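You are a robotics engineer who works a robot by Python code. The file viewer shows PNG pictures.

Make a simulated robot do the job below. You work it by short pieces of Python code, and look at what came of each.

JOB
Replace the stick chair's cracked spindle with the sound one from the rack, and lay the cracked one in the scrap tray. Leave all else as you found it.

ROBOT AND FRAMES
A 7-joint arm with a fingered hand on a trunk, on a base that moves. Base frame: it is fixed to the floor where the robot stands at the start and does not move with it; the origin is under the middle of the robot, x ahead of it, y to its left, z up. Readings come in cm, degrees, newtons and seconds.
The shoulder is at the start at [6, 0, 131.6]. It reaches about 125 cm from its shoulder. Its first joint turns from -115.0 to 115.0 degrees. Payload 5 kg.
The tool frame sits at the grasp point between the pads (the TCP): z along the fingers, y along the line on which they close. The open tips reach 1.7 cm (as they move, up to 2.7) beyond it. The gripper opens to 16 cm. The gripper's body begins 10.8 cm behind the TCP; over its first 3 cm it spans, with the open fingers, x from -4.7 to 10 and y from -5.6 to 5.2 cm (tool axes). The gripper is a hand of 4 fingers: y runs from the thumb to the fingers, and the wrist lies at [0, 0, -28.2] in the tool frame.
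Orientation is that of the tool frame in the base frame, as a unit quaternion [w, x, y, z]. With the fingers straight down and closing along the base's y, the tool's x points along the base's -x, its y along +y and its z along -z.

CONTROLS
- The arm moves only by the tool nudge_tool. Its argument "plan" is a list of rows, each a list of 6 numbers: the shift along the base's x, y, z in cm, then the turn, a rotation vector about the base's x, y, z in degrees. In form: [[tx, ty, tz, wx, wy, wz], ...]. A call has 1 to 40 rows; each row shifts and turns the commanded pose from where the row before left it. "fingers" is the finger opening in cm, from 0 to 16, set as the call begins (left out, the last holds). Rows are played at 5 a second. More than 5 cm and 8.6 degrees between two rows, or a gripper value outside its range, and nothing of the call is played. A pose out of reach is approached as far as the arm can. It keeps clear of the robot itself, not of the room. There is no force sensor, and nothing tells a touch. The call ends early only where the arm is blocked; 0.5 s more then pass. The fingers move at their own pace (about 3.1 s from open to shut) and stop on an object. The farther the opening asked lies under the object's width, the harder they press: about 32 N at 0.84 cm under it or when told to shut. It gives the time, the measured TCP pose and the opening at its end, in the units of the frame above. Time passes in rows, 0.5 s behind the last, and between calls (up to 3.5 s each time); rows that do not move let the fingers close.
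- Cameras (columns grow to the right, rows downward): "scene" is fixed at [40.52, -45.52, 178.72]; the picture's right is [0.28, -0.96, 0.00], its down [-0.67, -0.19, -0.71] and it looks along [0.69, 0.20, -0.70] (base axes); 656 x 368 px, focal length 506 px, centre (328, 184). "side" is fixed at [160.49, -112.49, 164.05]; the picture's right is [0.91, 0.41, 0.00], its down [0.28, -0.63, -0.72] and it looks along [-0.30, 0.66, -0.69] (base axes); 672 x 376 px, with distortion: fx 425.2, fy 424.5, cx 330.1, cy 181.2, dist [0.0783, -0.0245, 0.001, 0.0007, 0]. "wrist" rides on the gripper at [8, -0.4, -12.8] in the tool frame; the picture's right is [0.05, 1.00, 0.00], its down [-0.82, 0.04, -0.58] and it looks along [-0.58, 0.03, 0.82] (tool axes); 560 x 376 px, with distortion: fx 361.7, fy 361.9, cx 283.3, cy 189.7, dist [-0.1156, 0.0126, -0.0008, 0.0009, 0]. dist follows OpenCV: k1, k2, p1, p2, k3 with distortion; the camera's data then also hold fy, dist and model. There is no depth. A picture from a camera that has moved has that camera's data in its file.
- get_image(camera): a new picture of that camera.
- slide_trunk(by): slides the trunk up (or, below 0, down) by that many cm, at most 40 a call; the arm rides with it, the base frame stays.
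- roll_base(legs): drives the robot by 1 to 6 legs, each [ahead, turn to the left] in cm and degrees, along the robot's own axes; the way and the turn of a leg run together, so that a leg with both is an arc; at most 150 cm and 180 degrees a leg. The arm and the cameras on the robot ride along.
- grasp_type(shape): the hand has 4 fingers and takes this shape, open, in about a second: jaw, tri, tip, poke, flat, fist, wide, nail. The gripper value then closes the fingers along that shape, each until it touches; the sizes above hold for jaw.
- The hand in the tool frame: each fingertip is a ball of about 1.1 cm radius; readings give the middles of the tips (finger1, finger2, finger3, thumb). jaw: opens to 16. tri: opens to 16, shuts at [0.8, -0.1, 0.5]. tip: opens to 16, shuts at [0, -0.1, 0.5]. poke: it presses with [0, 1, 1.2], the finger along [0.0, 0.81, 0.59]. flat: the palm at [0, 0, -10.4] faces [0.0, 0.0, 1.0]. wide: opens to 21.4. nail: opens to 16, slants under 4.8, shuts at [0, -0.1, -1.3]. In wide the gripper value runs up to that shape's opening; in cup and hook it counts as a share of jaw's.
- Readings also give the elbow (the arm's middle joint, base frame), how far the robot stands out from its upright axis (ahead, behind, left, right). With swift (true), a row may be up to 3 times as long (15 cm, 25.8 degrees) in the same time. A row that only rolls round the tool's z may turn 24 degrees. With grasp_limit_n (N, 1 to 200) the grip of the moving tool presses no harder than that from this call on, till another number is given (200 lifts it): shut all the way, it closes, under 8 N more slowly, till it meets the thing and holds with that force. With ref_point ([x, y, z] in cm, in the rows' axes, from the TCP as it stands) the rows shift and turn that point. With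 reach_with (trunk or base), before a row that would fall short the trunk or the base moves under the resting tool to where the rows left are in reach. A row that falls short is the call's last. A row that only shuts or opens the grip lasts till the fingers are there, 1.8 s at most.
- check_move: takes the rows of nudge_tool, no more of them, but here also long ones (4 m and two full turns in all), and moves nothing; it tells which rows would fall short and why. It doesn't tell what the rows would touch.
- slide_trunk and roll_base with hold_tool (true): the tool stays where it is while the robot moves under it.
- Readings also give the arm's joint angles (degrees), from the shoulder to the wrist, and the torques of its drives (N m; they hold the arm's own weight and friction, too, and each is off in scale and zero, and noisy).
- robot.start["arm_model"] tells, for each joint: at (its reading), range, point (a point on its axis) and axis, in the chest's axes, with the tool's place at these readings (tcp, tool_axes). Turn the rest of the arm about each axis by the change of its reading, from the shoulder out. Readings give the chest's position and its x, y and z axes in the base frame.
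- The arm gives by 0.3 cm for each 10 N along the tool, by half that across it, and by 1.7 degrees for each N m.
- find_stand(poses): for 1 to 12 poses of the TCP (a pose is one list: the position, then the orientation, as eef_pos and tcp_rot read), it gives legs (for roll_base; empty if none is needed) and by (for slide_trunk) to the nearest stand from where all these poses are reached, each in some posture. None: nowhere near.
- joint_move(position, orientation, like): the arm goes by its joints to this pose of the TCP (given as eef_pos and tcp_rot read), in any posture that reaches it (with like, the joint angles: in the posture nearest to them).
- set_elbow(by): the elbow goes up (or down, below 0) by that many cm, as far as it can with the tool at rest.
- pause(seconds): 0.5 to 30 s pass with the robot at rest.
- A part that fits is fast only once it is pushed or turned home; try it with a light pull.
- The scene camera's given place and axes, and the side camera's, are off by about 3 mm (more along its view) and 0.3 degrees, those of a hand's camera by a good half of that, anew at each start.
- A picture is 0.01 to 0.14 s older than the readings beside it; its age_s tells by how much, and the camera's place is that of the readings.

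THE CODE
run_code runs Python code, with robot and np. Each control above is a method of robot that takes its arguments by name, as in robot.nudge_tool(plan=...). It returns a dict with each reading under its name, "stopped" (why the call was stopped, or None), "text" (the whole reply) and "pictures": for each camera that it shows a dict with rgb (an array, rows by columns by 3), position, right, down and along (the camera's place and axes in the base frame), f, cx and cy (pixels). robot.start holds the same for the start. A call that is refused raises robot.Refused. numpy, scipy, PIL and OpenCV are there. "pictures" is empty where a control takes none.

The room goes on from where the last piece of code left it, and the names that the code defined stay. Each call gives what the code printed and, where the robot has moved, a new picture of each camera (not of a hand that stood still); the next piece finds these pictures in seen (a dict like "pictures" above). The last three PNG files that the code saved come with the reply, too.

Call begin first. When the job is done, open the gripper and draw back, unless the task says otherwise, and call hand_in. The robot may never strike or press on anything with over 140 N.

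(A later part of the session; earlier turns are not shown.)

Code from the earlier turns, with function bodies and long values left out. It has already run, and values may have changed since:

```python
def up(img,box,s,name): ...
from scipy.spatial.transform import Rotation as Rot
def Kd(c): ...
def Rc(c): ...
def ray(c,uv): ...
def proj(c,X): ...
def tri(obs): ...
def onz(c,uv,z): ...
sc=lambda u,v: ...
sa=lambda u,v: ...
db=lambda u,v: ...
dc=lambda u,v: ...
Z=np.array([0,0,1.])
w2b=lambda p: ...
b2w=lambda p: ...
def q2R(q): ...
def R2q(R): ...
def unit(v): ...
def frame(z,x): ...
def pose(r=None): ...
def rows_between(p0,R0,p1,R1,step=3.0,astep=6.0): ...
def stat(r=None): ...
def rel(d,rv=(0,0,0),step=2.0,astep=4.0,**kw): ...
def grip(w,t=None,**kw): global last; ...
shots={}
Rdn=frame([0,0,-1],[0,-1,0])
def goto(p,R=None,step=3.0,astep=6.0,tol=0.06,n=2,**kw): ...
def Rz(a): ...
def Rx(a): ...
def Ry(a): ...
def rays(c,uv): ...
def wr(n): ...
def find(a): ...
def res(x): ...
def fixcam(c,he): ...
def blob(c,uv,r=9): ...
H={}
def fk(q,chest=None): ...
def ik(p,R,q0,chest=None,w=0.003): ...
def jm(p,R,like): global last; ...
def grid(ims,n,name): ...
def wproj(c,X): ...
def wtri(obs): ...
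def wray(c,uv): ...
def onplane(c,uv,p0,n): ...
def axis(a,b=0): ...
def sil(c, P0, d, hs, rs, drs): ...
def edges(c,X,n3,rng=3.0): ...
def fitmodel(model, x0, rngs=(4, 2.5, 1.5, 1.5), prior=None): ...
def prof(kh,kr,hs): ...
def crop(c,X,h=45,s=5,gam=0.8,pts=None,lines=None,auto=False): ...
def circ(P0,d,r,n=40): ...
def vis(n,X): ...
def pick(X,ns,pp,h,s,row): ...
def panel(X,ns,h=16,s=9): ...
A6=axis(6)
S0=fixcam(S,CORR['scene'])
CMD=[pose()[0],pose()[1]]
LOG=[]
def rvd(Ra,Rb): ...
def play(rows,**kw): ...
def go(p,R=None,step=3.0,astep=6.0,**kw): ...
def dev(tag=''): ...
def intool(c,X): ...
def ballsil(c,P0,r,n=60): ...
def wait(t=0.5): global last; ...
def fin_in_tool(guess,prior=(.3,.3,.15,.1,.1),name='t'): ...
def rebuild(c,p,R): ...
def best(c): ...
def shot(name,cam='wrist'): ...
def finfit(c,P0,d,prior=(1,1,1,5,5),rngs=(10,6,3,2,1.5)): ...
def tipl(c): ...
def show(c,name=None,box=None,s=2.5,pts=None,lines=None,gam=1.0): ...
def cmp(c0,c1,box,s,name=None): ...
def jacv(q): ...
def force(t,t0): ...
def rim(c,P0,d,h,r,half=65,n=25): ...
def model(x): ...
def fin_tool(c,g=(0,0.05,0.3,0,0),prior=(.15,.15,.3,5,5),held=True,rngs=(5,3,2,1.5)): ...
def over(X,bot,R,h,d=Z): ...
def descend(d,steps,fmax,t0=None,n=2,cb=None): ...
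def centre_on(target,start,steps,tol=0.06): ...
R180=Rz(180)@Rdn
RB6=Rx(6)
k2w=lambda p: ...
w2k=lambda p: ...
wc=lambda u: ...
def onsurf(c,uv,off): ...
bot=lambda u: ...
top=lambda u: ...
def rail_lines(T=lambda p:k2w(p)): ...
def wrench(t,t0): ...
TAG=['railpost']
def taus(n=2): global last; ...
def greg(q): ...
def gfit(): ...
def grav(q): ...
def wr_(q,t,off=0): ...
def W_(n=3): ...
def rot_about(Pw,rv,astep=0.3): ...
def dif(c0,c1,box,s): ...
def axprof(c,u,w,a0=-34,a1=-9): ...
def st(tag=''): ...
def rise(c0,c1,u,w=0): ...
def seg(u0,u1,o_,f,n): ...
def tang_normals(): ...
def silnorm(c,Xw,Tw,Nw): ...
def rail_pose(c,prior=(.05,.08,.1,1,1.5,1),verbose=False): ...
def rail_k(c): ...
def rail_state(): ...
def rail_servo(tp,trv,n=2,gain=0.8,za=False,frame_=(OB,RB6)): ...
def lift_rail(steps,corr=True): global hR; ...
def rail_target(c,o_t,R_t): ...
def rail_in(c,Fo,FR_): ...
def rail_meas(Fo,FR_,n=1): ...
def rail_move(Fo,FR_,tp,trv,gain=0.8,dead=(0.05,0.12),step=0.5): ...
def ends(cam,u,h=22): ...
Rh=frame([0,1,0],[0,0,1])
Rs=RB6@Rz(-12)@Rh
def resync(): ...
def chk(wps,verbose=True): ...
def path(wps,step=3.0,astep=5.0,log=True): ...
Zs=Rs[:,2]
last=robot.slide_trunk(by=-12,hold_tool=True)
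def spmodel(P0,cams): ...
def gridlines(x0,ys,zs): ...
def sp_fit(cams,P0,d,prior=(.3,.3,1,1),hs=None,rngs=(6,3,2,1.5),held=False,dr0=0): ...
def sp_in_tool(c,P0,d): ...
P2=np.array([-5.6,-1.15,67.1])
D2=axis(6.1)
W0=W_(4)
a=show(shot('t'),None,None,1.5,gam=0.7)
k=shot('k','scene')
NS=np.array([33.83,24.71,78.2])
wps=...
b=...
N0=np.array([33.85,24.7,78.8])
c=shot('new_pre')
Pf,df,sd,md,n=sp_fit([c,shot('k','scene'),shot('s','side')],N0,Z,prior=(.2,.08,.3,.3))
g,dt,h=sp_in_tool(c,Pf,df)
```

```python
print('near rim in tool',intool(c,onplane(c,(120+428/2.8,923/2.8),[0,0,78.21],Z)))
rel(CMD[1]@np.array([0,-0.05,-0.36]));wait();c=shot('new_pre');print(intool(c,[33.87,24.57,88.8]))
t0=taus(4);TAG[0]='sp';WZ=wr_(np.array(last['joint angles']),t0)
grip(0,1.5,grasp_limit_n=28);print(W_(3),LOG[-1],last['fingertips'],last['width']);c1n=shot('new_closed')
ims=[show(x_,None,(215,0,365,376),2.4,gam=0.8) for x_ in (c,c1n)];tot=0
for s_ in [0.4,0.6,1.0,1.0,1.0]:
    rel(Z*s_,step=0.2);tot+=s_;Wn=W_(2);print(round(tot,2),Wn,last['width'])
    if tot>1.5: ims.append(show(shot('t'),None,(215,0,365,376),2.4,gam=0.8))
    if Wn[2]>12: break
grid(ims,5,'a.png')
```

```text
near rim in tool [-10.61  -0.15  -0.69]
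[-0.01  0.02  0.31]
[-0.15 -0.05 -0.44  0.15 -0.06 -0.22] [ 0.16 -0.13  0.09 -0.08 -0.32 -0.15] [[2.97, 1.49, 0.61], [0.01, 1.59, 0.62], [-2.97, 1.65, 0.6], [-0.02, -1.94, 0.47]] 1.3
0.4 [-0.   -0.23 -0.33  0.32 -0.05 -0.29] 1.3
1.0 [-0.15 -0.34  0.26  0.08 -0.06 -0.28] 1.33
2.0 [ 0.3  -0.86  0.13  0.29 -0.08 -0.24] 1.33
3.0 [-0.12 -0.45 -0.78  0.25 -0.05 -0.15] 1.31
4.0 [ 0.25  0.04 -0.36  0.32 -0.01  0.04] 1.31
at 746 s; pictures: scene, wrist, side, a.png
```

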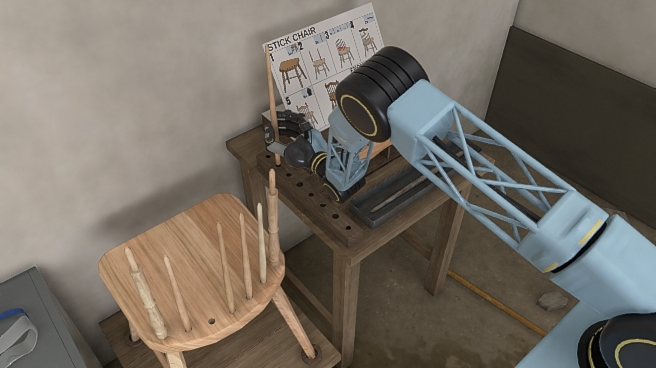

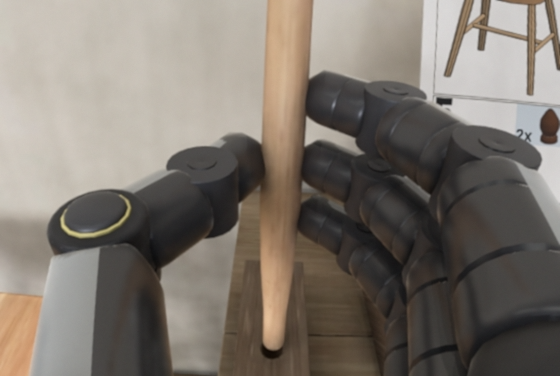

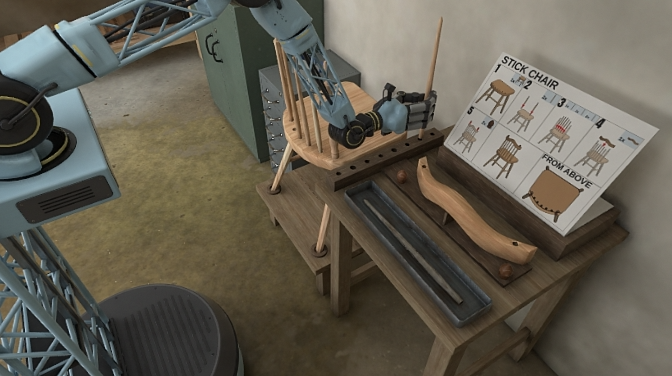

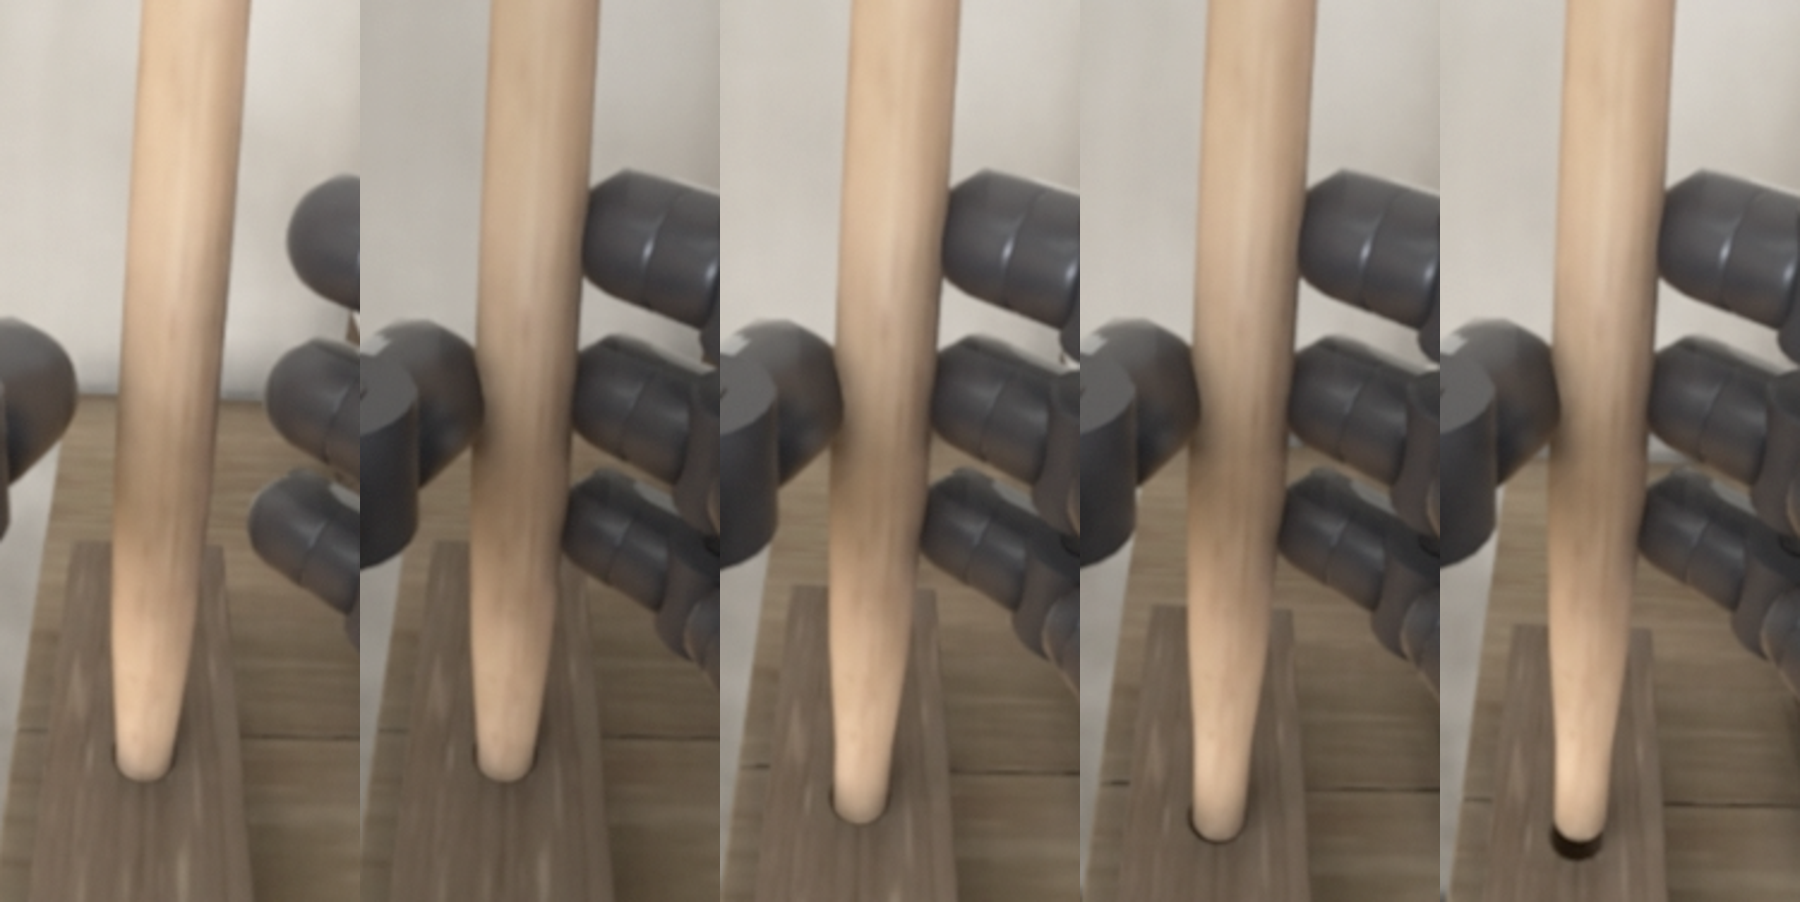

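```python
rel(Z*3.5,step=1)
wps=[([34,-2,96],Rh),([30,-17,94],Rz(-3)@Rh),([10,-21,88],RB6@Rz(-5)@Rh),(P2+D2*17.5-Zs*13,Rs)]
chk(wps+[(P2+D2*15.5-Zs*.5,Rs),(P2+D2*10-Zs*.5,Rs)])
path(wps,step=2.5,astep=4);wait()
c=shot('t');k=shot('k','scene');s=shot('s','side');p,R=c['pose']
top_=p+R@[25.1,0,0.4];foot=p+R@[-13.3,0,0.4]
grid([crop(cam,X,20,11,pts=[X])[0] for X in (top_,foot) for cam in (k,s)],4,'a.png')
```

```text
every row is in reach
every row is in reach
t 750.1 p [34.33 -2.25 96.24] x [-0.007, 0.004, 1.0] z [0.003, 1.0, -0.004] w 1.31 stop None
   q [-9.3, 62.8, -17.2, 128.7, 1.1, -100.0, 105.2] tau [3.62, -34.66, -5.91, -1.86, 0.2, -2.73, 0.21] elb [ 22.05 -26.39 140.72] chest z 121.64
t 752.3 p [ 30.31 -17.25  94.21] x [-0.003, 0.0, 1.0] z [0.051, 0.999, 0.0] w 1.31 stop None
   q [-28.1, 74.5, -22.0, 143.6, 25.5, -115.1, 124.4] tau [3.93, -30.26, -8.33, 4.62, 0.63, -2.21, 0.18] elb [  6.54 -27.93 131.12] chest z 121.5
t 754.5 p [ 10.27 -21.14  88.04] x [-0.0, -0.098, 0.995] z [0.085, 0.992, 0.098] w 1.32 stop None
   q [-58.8, 80.8, -12.8, 130.7, 62.6, -99.5, 124.0] tau [3.41, -31.35, -7.21, 4.86, 0.61, -2.44, 0.27] elb [-13.83 -45.49 125.89] chest z 122.12
t 756.6 p [ -8.09 -15.98  83.3 ] x [-0.001, -0.1, 0.995] z [0.211, 0.973, 0.098] w 1.32 stop None
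   q [-61.5, 79.9, -6.1, 104.3, 72.5, -91.1, 96.9] tau [3.91, -37.16, -4.95, -2.33, -0.24, -2.79, 0.2] elb [-15.4  -48.11 126.5 ] chest z 122.08
at 757 s; pictures: scene, wrist, side, a.png
```

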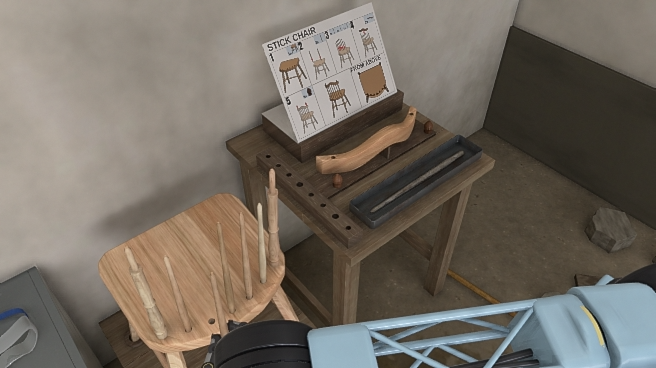

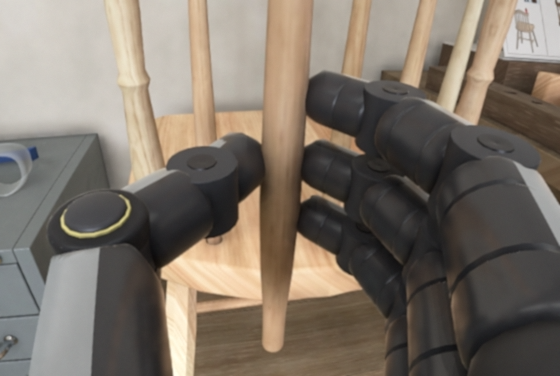

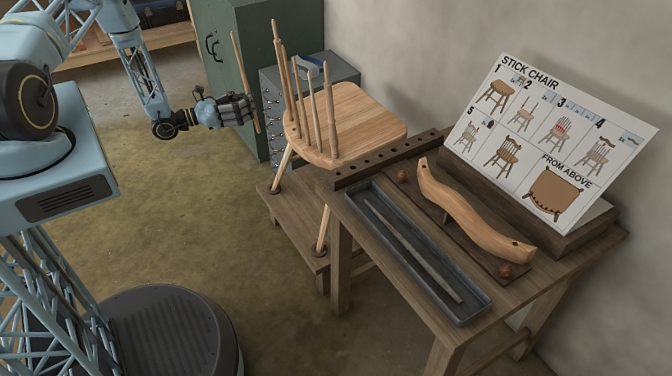

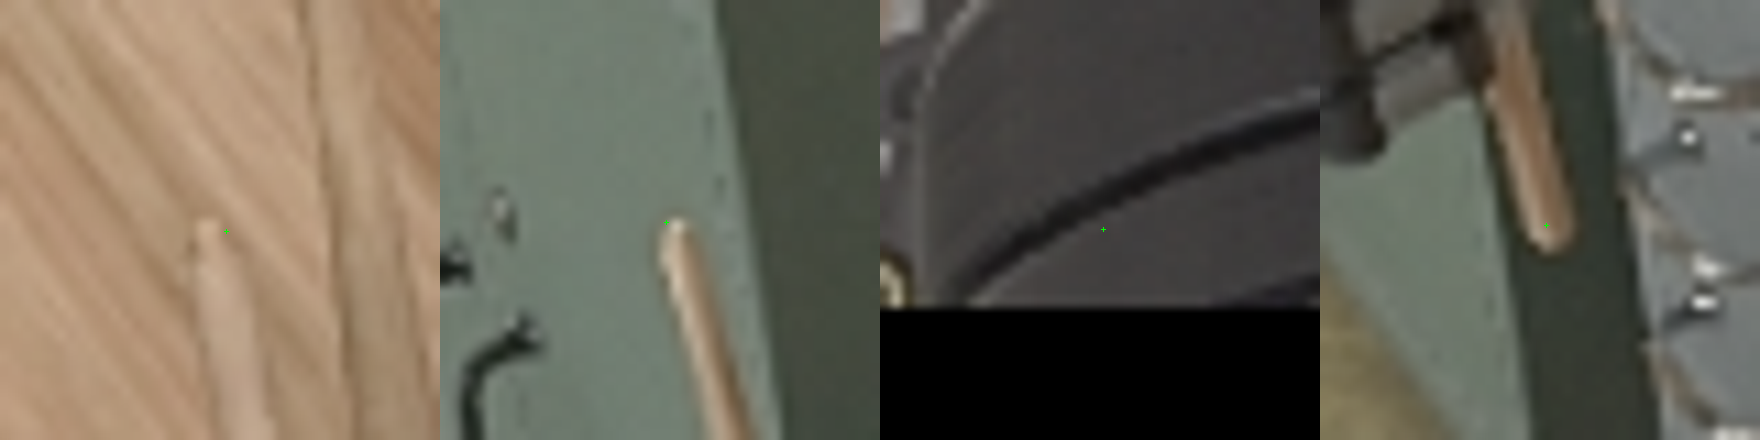

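```python
_,bk=crop(k,top_,20,11);_,bs=crop(s,top_,20,11);_,bf=crop(s,foot,20,11)
T_,e=wtri([(k,(bk[0]+207/11,bk[1]+224/11)),(s,(bs[0]+(675-440)/11,bs[1]+221/11))]);print('top',intool(c,T_),e)
Ft,e=wtri([(c,(273,343.5)),(s,(bf[0]+(1551-1320)/11,bf[1]+237/11))]);print('foot',intool(c,Ft),e)
Pf,df,sd,md,n=sp_fit([c,s],p+R@[-10.3,0,0.4],R[:,0],prior=(.3,.3,2,2),held=True);print(intool(c,Pf),np.round(df@R,4).tolist(),sd,md,n)
show(c,'b.png',(200,0,360,376),2.8,pts=c['sil'],gam=0.8)
footT=intool(c,Ft);axT=unit(intool(c,T_)-footT);print(axT)
def R_for(axT,d,R0):
    a=R0@axT;rv=np.cross(a,d);return Rot.from_rotvec(rv).as_matrix()@R0
Rn=R_for(axT,axis(5.8),Rs);print(rvd(Rn,Rs))
HOLE=np.array([-5.64,-1.08,67.1])
pt=HOLE+A6*1.8-Rn@footT-[0.15,-0.05,0]
go(pt-Zs*5+[0,0,0.7],Rn,step=1.5);go(pt,Rn,step=0.7);wait();dev()
c=shot('t');k=shot('k','scene');s=shot('s','side');p,R=c['pose'];print(p+R@footT-HOLE)
grid([crop(cam,HOLE+[0,0,.8],h,300/h,pts=[p+R@footT],lines=[circ(HOLE,Z,0.8)])[0] for cam,h in ((c,30),(k,15),(s,12))],3,'a.png')
```

```text
top [24.99 -0.21  0.67] [0.03 0.03]
foot [-13.93  -0.06   0.44] [0.04 0.04]
[-10.32  -0.1    0.58] [1.0, -0.0015, -0.0] [0.   0.02 0.12 0.03] 0.18925237495805539 191
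[ 1.   -0.    0.01]
[0.18 0.15 0.01]
 p [-5.3  -3.25 82.86] dev [ 0.48 -0.09  0.17] rot [-0.51 -0.15 -0.04] w 1.32 tau [3.41, -40.12, -7.81, -3.91, -0.3, -2.8, 0.26]
[ 0.28 -0.35  2.  ]
at 761 s; pictures: scene, wrist, side, b.png, a.png
```

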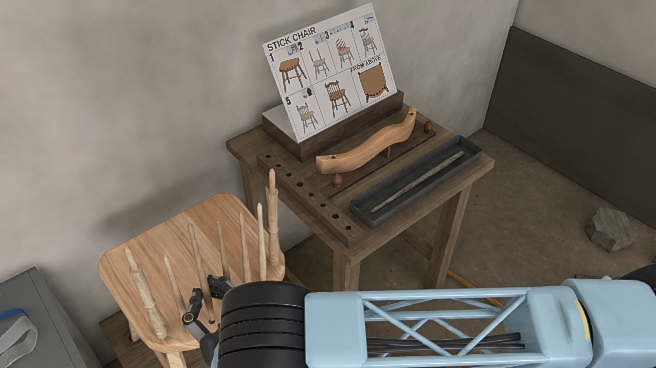

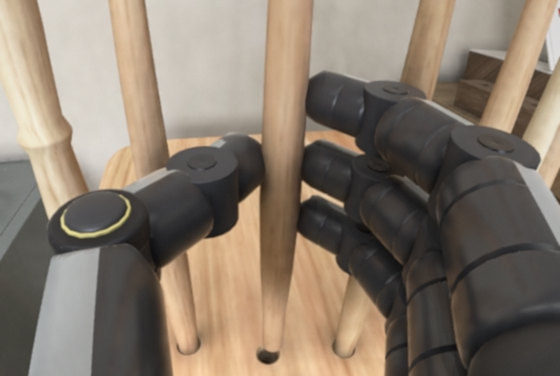

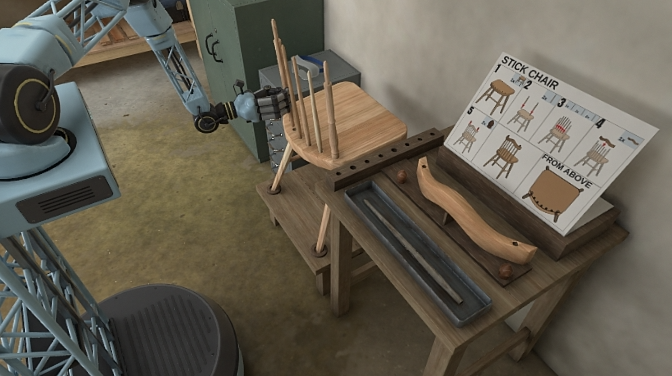

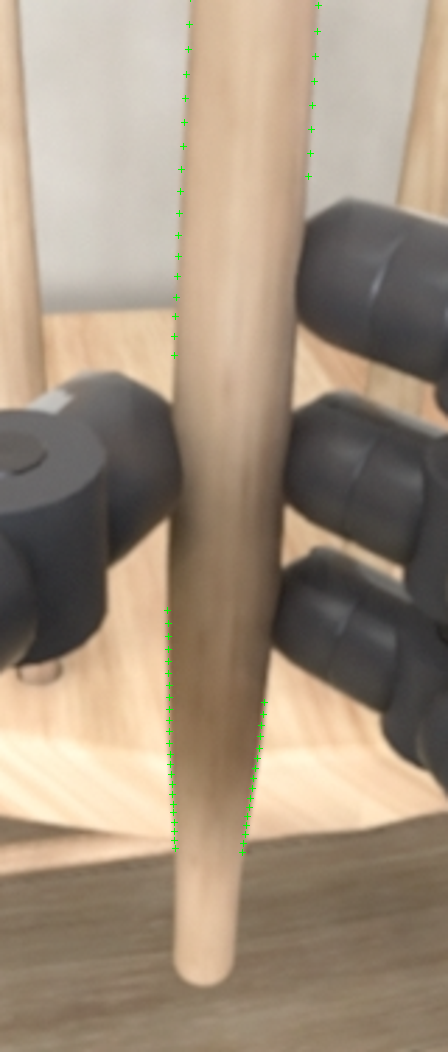

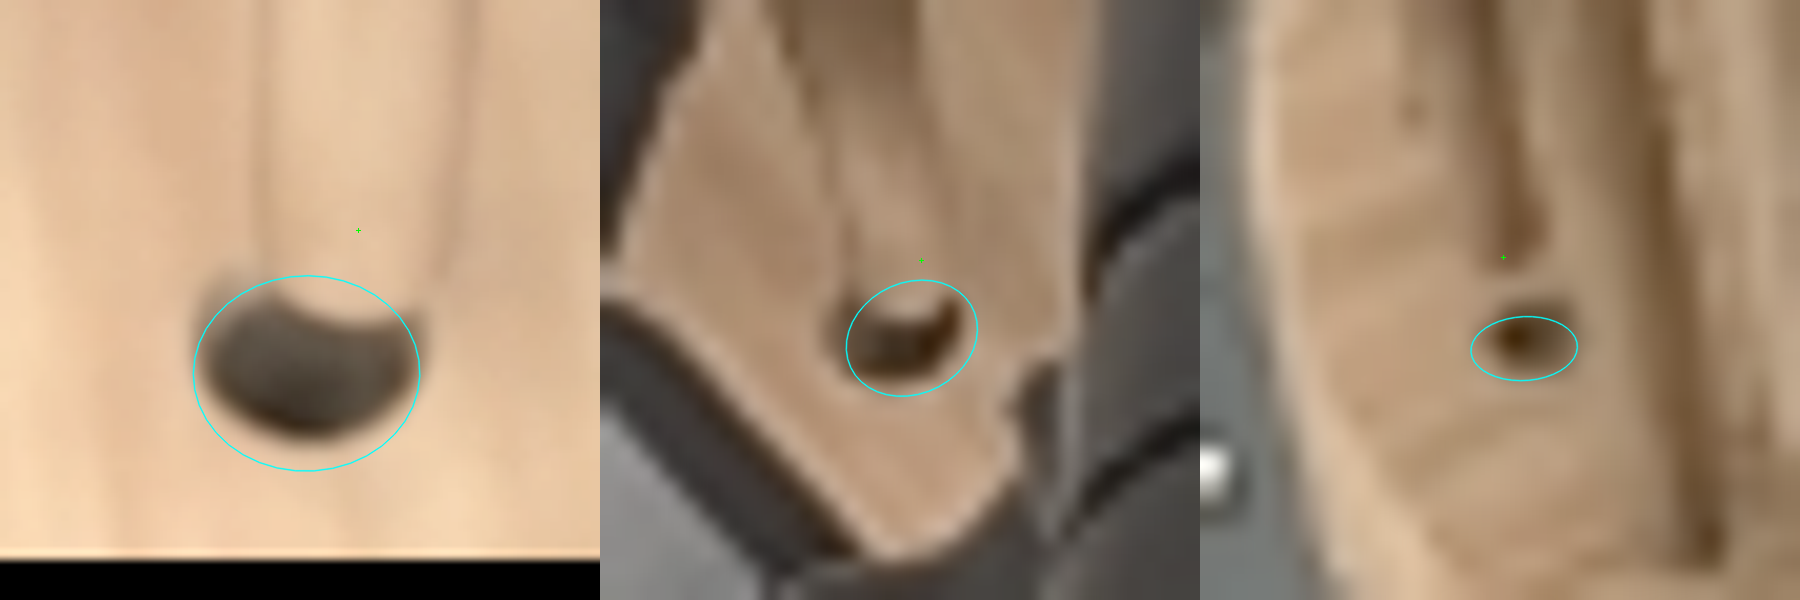

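```python
def hole_fit(c,g,r=0.8,half=85):
    m=lambda x:[(c,*rim(c,np.array([x[0],x[1],67.12]),Z,0,x[2],half,31))]
    x,sd,md,n=fitmodel(m,np.r_[g[:2],r],rngs=(5,3,2),prior=[.3,.3,.03]);return np.array([x[0],x[1],67.12]),x[2],md,n
def foot_rel(c):
    Hc,r,md,n=hole_fit(c,[-5.65,-0.9]);p,R=c['pose'];d=(p+R@footT-Hc)@RB6;ax=R@axT
    print('  hole',Hc,round(r,2),round(md,2),n,'foot rel',d,'lean',np.degrees([np.arctan2(-ax[1],ax[2]),np.arctan2(ax[0],ax[2])]));return d,Hc
footT=footT+[0,0,-0.05]
d,Hc=foot_rel(c);rel(RB6@np.array([-d[0],-d[1],1.2-d[2]]),step=0.3);wait()
c=shot('t');d,Hc=foot_rel(c);rel(RB6@np.array([-d[0]*.8,-d[1]*.8,0.6-d[2]]),step=0.3);wait()
c=shot('t');d,Hc=foot_rel(c);k=shot('k','scene');s=shot('s','side');p,R=c['pose']
grid([crop(cam,Hc+[0,0,.8],h,300/h,pts=[p+R@footT],lines=[circ(Hc,Z,0.8)])[0] for cam,h in ((c,30),(k,15),(s,12))],3,'a.png')
```

```text
hole [-5.57 -0.86 67.12] 0.82 0.05 34 foot rel [ 0.2  -0.41  2.02] lean [ 5.32 -0.19]
  hole [-5.62 -1.02 67.12] 0.8 0.04 34 foot rel [-0.01  0.01  1.08] lean [ 5.32 -0.18]
  hole [-5.69 -0.93 67.12] 0.82 0.07 34 foot rel [-0.03  0.04  0.68] lean [ 5.38 -0.14]
at 764 s; pictures: scene, wrist, side, a.png
```

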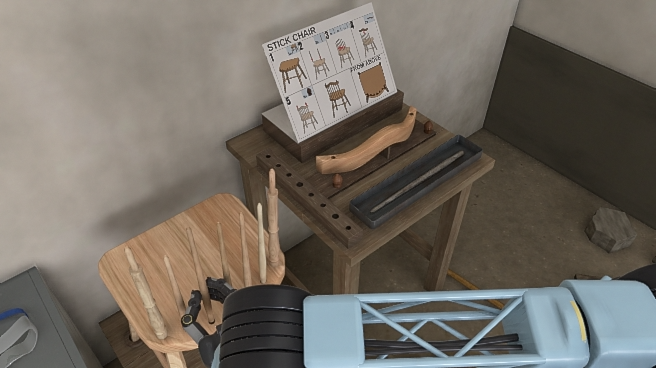

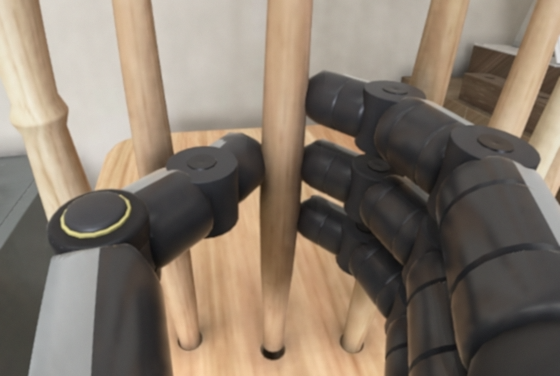

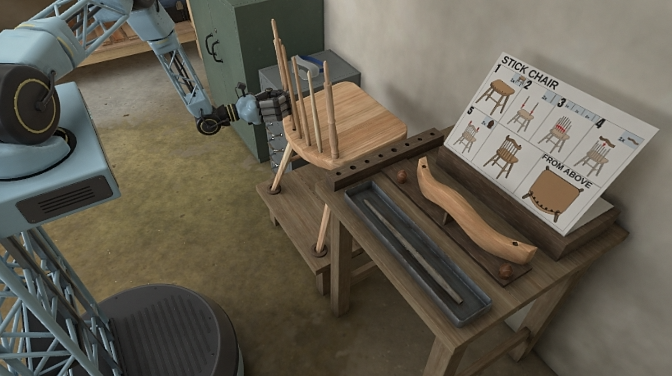

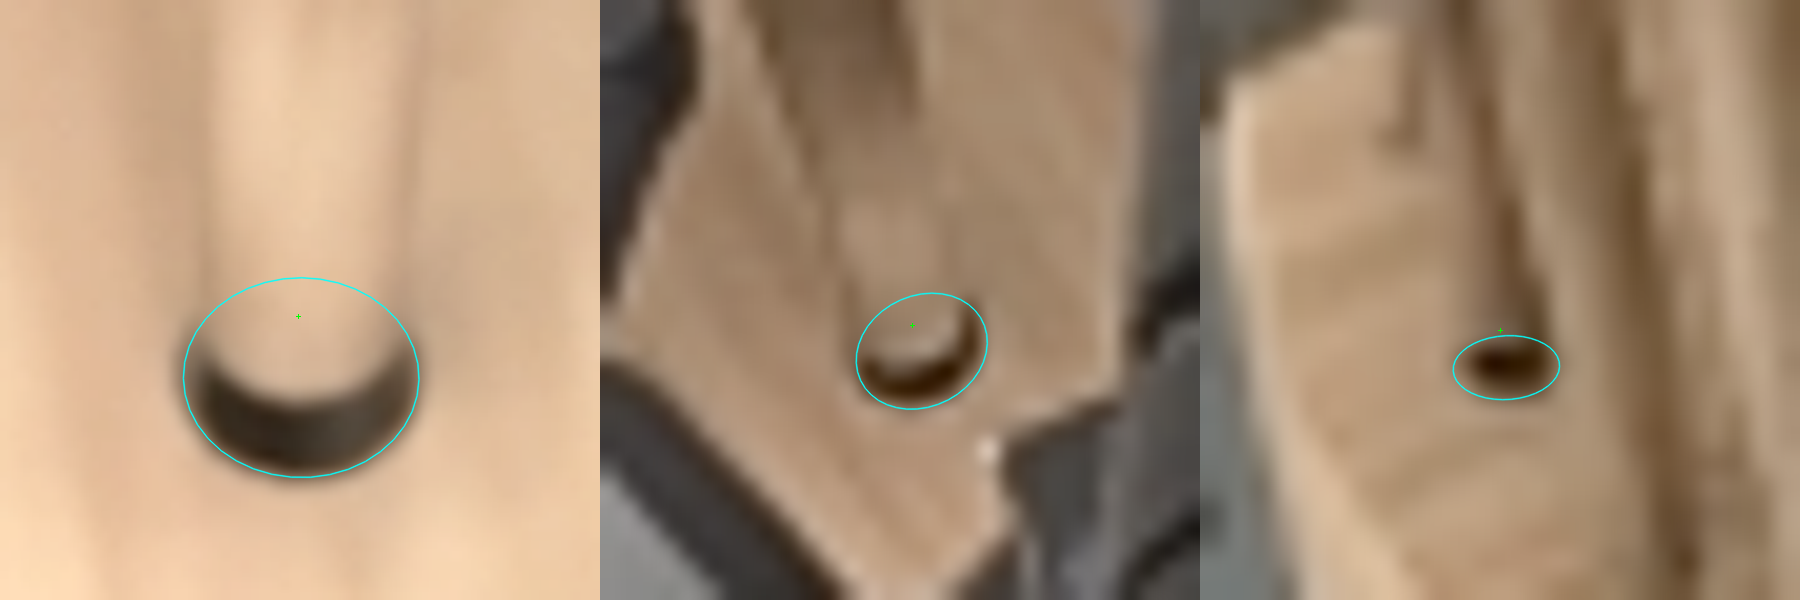

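```python
import inspect
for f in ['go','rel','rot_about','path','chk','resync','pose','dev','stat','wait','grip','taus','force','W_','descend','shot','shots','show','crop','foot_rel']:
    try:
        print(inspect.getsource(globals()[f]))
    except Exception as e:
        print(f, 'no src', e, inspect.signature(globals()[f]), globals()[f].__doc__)
stat()
```

```text
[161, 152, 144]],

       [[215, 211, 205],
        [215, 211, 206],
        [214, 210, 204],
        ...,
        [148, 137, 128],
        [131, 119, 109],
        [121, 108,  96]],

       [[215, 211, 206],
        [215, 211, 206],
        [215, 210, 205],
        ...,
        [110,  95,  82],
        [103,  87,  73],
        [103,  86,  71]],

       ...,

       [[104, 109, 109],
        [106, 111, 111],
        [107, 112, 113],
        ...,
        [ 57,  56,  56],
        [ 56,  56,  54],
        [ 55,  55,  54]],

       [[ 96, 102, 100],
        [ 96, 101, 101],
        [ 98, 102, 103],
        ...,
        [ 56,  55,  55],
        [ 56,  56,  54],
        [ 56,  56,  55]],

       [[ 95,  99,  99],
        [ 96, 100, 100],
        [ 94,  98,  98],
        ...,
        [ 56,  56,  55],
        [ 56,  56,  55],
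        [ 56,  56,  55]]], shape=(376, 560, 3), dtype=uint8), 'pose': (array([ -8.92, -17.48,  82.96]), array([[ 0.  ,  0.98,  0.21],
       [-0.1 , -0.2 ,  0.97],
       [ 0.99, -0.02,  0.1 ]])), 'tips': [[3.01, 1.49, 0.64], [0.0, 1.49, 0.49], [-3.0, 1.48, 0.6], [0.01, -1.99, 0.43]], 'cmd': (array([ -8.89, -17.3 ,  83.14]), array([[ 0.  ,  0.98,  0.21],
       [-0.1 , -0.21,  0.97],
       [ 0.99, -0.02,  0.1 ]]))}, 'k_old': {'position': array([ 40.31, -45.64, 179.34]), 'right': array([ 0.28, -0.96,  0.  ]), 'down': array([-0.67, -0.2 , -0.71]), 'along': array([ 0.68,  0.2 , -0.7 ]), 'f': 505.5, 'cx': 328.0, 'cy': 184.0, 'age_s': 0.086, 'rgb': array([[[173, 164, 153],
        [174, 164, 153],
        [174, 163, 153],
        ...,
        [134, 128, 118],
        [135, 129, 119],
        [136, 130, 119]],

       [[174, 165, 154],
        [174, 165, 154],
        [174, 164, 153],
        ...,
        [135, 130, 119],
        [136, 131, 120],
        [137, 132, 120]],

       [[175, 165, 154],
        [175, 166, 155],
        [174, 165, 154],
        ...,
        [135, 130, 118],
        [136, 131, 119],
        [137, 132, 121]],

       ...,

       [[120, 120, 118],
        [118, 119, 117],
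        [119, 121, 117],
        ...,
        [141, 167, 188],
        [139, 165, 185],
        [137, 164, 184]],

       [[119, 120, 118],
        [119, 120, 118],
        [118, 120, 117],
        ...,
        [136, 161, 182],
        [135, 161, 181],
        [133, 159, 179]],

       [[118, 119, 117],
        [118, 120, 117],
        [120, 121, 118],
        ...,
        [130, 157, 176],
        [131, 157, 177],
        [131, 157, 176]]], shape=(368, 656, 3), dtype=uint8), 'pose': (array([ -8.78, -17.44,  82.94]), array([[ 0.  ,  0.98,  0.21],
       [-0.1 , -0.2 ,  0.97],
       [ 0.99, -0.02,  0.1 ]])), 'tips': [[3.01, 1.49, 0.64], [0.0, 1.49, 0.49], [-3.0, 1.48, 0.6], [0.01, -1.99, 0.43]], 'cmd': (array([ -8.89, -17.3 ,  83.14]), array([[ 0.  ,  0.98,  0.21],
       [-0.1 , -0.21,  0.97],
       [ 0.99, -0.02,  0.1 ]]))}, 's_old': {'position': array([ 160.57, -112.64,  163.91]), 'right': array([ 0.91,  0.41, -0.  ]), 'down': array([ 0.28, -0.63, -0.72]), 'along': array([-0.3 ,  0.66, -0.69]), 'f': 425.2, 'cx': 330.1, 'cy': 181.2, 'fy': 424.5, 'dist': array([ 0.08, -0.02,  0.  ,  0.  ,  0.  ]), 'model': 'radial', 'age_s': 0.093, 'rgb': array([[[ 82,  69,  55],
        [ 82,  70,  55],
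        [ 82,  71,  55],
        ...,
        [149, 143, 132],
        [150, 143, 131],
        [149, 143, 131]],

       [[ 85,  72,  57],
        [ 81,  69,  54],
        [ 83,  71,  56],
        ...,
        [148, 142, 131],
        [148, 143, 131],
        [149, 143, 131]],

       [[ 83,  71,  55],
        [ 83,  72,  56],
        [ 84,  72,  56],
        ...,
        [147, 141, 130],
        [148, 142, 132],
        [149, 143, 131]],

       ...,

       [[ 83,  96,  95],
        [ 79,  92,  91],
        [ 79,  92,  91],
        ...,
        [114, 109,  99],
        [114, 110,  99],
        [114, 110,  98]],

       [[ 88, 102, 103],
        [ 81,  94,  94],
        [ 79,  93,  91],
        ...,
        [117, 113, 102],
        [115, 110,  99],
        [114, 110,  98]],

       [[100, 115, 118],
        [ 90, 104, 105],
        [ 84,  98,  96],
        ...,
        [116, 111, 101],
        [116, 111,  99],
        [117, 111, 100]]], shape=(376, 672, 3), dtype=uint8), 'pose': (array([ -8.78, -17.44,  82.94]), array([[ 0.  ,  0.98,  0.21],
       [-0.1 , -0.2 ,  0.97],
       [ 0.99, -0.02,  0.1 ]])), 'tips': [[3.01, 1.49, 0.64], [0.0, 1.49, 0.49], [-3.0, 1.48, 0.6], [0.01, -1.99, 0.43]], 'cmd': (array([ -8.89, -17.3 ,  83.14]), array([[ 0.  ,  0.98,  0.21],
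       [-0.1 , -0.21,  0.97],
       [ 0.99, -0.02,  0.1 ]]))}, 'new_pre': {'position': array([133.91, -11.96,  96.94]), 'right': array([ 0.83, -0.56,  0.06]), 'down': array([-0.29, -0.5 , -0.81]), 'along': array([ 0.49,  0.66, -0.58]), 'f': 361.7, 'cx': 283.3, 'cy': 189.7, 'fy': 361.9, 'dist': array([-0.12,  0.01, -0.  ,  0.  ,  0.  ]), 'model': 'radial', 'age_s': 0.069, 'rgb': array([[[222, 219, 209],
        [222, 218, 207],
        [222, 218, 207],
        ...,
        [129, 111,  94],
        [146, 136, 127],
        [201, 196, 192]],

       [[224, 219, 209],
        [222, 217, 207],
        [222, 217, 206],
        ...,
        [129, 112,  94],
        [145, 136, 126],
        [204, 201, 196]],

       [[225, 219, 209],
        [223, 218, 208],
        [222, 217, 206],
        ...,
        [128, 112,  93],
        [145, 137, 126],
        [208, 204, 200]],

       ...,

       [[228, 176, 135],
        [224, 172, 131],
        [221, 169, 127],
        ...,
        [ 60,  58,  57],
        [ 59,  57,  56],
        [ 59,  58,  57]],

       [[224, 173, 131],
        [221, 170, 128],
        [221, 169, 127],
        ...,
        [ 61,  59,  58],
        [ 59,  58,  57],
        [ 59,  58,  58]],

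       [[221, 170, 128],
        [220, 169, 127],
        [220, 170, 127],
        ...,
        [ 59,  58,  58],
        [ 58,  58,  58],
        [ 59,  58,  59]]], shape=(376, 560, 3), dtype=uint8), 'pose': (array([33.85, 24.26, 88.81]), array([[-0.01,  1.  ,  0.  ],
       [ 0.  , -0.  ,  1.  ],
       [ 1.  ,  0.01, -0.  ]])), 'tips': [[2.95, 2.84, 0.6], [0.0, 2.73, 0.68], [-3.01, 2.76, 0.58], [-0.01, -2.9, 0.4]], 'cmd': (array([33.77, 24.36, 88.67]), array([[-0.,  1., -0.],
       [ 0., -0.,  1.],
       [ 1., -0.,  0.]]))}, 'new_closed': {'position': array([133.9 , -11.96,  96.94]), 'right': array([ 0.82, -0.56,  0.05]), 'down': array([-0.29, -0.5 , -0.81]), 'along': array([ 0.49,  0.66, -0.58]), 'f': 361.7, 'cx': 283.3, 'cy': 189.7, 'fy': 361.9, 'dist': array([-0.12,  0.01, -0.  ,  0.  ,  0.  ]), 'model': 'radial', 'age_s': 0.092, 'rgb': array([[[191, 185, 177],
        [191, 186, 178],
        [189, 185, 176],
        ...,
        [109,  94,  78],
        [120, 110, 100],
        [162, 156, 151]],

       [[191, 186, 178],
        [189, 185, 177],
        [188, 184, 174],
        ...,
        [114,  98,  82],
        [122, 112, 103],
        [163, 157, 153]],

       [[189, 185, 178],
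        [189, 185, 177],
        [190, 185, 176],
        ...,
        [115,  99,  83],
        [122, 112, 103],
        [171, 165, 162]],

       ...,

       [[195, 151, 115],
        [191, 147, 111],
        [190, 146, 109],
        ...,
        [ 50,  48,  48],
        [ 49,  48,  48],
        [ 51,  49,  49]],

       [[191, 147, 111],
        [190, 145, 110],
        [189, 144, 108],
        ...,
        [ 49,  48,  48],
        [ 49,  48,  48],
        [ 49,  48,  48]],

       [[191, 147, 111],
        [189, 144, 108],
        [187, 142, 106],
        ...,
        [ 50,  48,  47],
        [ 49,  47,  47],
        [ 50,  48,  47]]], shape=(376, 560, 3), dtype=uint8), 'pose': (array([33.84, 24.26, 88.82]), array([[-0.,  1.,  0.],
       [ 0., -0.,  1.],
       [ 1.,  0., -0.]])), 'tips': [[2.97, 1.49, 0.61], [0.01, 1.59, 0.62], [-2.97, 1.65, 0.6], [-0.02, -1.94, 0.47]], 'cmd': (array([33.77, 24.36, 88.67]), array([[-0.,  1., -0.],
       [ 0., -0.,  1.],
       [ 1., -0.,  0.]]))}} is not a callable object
at 764 s; pictures: none, as the robot has not moved
```

```python
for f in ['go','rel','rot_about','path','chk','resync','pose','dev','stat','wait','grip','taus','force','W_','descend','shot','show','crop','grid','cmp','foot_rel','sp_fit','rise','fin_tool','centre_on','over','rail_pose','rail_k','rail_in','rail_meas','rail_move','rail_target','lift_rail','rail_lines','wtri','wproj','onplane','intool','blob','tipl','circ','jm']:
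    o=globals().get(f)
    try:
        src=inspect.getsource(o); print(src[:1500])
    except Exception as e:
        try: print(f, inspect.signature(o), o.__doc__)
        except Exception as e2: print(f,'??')
stat()
print(list(shots.keys()))
```

```text
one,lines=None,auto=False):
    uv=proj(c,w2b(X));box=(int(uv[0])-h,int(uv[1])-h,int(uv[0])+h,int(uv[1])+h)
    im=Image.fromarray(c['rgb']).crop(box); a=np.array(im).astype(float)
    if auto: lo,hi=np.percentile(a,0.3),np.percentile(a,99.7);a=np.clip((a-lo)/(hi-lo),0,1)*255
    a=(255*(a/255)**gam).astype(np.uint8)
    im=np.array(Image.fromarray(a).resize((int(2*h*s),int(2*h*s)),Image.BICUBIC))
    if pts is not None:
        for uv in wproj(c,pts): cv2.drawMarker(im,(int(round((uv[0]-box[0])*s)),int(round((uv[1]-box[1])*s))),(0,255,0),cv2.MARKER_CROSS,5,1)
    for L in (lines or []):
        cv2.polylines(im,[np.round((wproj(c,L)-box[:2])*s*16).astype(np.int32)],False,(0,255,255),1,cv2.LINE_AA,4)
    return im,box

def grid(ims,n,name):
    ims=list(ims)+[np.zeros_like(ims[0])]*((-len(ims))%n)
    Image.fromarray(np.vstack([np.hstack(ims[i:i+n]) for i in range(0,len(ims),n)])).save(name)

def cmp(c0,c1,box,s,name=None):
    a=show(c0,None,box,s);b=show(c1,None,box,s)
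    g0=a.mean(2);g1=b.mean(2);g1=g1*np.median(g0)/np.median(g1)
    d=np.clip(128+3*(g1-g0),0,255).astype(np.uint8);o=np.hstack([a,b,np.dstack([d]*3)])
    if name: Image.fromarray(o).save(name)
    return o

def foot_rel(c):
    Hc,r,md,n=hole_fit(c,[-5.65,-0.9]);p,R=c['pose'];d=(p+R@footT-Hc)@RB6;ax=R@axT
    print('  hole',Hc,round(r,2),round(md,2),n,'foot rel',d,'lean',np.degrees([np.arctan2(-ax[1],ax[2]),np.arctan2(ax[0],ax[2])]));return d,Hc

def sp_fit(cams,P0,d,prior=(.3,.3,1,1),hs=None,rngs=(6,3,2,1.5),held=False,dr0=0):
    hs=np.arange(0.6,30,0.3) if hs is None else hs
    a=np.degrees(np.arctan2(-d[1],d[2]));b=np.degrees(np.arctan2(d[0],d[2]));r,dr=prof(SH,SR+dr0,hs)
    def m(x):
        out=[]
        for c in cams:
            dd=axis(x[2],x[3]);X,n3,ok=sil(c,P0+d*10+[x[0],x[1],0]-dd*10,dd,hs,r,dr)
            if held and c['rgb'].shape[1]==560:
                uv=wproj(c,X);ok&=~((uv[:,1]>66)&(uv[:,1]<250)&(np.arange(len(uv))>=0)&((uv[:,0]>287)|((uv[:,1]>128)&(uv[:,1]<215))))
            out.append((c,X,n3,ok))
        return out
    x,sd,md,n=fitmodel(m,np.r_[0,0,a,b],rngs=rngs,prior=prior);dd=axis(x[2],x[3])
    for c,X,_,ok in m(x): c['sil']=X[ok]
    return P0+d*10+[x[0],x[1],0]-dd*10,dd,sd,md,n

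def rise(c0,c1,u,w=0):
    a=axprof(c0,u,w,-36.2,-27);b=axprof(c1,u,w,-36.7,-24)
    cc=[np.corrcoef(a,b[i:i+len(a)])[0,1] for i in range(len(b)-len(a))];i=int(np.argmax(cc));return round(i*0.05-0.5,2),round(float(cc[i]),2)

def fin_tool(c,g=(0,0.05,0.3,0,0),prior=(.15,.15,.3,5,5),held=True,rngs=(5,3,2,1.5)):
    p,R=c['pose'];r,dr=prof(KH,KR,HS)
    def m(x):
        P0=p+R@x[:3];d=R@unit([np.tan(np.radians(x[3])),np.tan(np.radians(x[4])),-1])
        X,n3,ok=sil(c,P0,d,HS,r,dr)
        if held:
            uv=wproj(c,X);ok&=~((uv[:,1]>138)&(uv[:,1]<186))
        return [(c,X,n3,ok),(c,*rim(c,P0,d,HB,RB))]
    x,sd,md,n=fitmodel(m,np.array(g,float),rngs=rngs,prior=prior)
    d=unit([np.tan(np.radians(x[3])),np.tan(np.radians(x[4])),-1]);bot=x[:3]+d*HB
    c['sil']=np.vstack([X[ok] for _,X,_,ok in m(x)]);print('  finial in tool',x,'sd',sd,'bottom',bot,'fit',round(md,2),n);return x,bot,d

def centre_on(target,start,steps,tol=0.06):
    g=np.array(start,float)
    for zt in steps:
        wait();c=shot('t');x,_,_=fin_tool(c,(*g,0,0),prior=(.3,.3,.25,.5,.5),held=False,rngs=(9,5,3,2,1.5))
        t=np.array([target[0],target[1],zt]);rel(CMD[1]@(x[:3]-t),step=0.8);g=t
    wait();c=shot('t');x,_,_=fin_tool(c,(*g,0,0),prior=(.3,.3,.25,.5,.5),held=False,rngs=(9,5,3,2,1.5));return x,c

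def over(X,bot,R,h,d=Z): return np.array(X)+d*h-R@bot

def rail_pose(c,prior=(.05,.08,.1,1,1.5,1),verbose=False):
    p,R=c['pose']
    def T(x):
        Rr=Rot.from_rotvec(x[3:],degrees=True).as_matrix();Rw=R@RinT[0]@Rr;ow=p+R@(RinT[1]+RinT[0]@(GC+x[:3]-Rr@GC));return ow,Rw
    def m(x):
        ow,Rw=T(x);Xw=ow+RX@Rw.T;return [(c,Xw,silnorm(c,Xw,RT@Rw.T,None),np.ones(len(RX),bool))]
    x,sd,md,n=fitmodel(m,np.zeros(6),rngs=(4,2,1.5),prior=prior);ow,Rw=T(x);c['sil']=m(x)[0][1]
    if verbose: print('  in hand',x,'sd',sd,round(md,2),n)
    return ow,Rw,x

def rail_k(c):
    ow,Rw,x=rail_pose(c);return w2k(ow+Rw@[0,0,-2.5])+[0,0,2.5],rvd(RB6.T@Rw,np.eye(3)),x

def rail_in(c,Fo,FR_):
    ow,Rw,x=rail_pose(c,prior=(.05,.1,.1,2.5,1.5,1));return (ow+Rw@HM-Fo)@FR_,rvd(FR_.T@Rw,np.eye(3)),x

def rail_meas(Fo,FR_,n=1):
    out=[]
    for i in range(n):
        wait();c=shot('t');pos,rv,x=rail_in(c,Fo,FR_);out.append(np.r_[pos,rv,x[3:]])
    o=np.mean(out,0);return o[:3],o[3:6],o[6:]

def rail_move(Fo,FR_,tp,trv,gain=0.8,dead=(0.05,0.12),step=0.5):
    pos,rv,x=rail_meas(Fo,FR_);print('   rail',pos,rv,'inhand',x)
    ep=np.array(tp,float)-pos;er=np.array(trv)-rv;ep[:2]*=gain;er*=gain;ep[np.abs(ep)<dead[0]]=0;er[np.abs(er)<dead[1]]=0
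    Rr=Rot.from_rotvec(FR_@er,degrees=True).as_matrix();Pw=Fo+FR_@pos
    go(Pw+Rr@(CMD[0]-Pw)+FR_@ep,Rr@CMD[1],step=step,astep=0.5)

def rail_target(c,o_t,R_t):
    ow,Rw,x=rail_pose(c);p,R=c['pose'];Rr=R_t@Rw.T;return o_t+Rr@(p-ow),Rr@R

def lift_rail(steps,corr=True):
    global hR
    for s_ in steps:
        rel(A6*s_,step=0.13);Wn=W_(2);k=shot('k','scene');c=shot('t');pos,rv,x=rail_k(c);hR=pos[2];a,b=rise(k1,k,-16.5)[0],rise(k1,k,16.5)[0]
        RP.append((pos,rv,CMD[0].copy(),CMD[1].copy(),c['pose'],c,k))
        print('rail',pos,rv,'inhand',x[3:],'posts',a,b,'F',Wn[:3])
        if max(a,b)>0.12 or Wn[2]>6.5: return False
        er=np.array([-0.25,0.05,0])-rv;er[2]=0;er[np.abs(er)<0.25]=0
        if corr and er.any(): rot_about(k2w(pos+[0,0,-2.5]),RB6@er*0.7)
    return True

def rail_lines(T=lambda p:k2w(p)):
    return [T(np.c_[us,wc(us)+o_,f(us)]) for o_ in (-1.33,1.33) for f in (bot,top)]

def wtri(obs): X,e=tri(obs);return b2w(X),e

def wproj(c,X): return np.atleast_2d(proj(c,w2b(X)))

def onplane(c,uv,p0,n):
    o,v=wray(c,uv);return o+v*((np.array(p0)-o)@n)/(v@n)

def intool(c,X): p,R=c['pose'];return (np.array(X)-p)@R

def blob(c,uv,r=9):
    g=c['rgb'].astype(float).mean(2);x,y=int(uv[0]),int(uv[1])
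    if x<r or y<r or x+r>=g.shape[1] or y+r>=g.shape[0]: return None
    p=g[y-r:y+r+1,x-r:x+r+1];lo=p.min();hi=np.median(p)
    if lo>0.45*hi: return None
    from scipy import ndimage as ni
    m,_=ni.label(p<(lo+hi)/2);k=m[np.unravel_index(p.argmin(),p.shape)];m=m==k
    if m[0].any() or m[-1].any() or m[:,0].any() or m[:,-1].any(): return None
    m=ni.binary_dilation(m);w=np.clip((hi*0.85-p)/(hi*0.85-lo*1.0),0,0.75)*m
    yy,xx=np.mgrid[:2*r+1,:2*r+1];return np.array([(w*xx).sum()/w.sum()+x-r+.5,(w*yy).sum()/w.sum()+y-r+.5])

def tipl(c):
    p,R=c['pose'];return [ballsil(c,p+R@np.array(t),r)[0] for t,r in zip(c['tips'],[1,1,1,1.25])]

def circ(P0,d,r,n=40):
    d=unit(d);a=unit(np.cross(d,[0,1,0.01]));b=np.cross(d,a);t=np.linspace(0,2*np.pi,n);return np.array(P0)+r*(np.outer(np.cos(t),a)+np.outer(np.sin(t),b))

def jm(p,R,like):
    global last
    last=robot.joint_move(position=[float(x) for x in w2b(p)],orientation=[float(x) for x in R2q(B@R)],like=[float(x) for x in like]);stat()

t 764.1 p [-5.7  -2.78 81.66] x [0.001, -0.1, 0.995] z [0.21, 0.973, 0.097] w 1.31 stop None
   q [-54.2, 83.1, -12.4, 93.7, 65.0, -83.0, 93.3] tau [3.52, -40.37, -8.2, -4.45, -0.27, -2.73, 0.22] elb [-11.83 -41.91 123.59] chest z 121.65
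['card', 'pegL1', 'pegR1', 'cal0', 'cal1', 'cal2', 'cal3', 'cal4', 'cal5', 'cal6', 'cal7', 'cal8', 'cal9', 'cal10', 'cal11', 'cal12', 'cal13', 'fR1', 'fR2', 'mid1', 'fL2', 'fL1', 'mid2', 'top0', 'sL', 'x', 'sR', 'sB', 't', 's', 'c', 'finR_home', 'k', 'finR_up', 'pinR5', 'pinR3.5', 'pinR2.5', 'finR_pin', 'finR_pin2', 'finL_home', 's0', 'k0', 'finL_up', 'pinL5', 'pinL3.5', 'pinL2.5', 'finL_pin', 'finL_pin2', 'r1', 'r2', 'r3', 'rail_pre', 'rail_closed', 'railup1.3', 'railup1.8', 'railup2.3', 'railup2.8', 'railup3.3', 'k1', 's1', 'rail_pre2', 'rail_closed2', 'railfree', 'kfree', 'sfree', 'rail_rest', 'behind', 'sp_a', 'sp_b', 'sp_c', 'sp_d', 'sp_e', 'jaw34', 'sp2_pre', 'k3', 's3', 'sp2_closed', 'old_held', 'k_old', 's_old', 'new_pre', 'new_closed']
at 764 s; pictures: none, as the robot has not moved
```

```python
p,R=pose();foot=p+R@footT
rot_about(foot,[0.4,0,0])
wait();c=shot('t');d,Hc=foot_rel(c)
rel(RB6@np.array([-d[0],-d[1],0]),step=0.1);wait();c=shot('t');d,Hc=foot_rel(c)
tot,t0=descend(-A6,[0.4,0.3,0.3,0.4,0.5],5)
c=shot('t');p,R=c['pose'];print((p+R@footT-Hc)@RB6)
show(c,'a.png',s=2)
```

```text
hole [-5.73 -1.03 67.12] 0.82 0.03 34 foot rel [-0.07  0.11  0.53] lean [ 6.02 -0.14]
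  hole [-5.71 -0.86 67.12] 0.82 0.06 34 foot rel [ 0.01 -0.06  0.67] lean [ 6.15 -0.2 ]
 0.40 F [0.14 0.38 0.17] dev [ 0.32 -0.03  0.18] w 1.31
 0.70 F [-0.01 -0.05  0.13] dev [ 0.33 -0.22  0.08] w 1.31
 1.00 F [ 0.46 -0.28  0.29] dev [ 0.46 -0.06  0.16] w 1.31
 1.40 F [ 0.27 -0.32  0.12] dev [ 0.44 -0.28  0.12] w 1.35
 1.90 F [ 0.42 -0.4   0.06] dev [ 0.26 -0.11  0.11] w 1.36
[ 0.04 -0.01 -1.25]
at 778 s; pictures: scene, wrist, side, a.png
```

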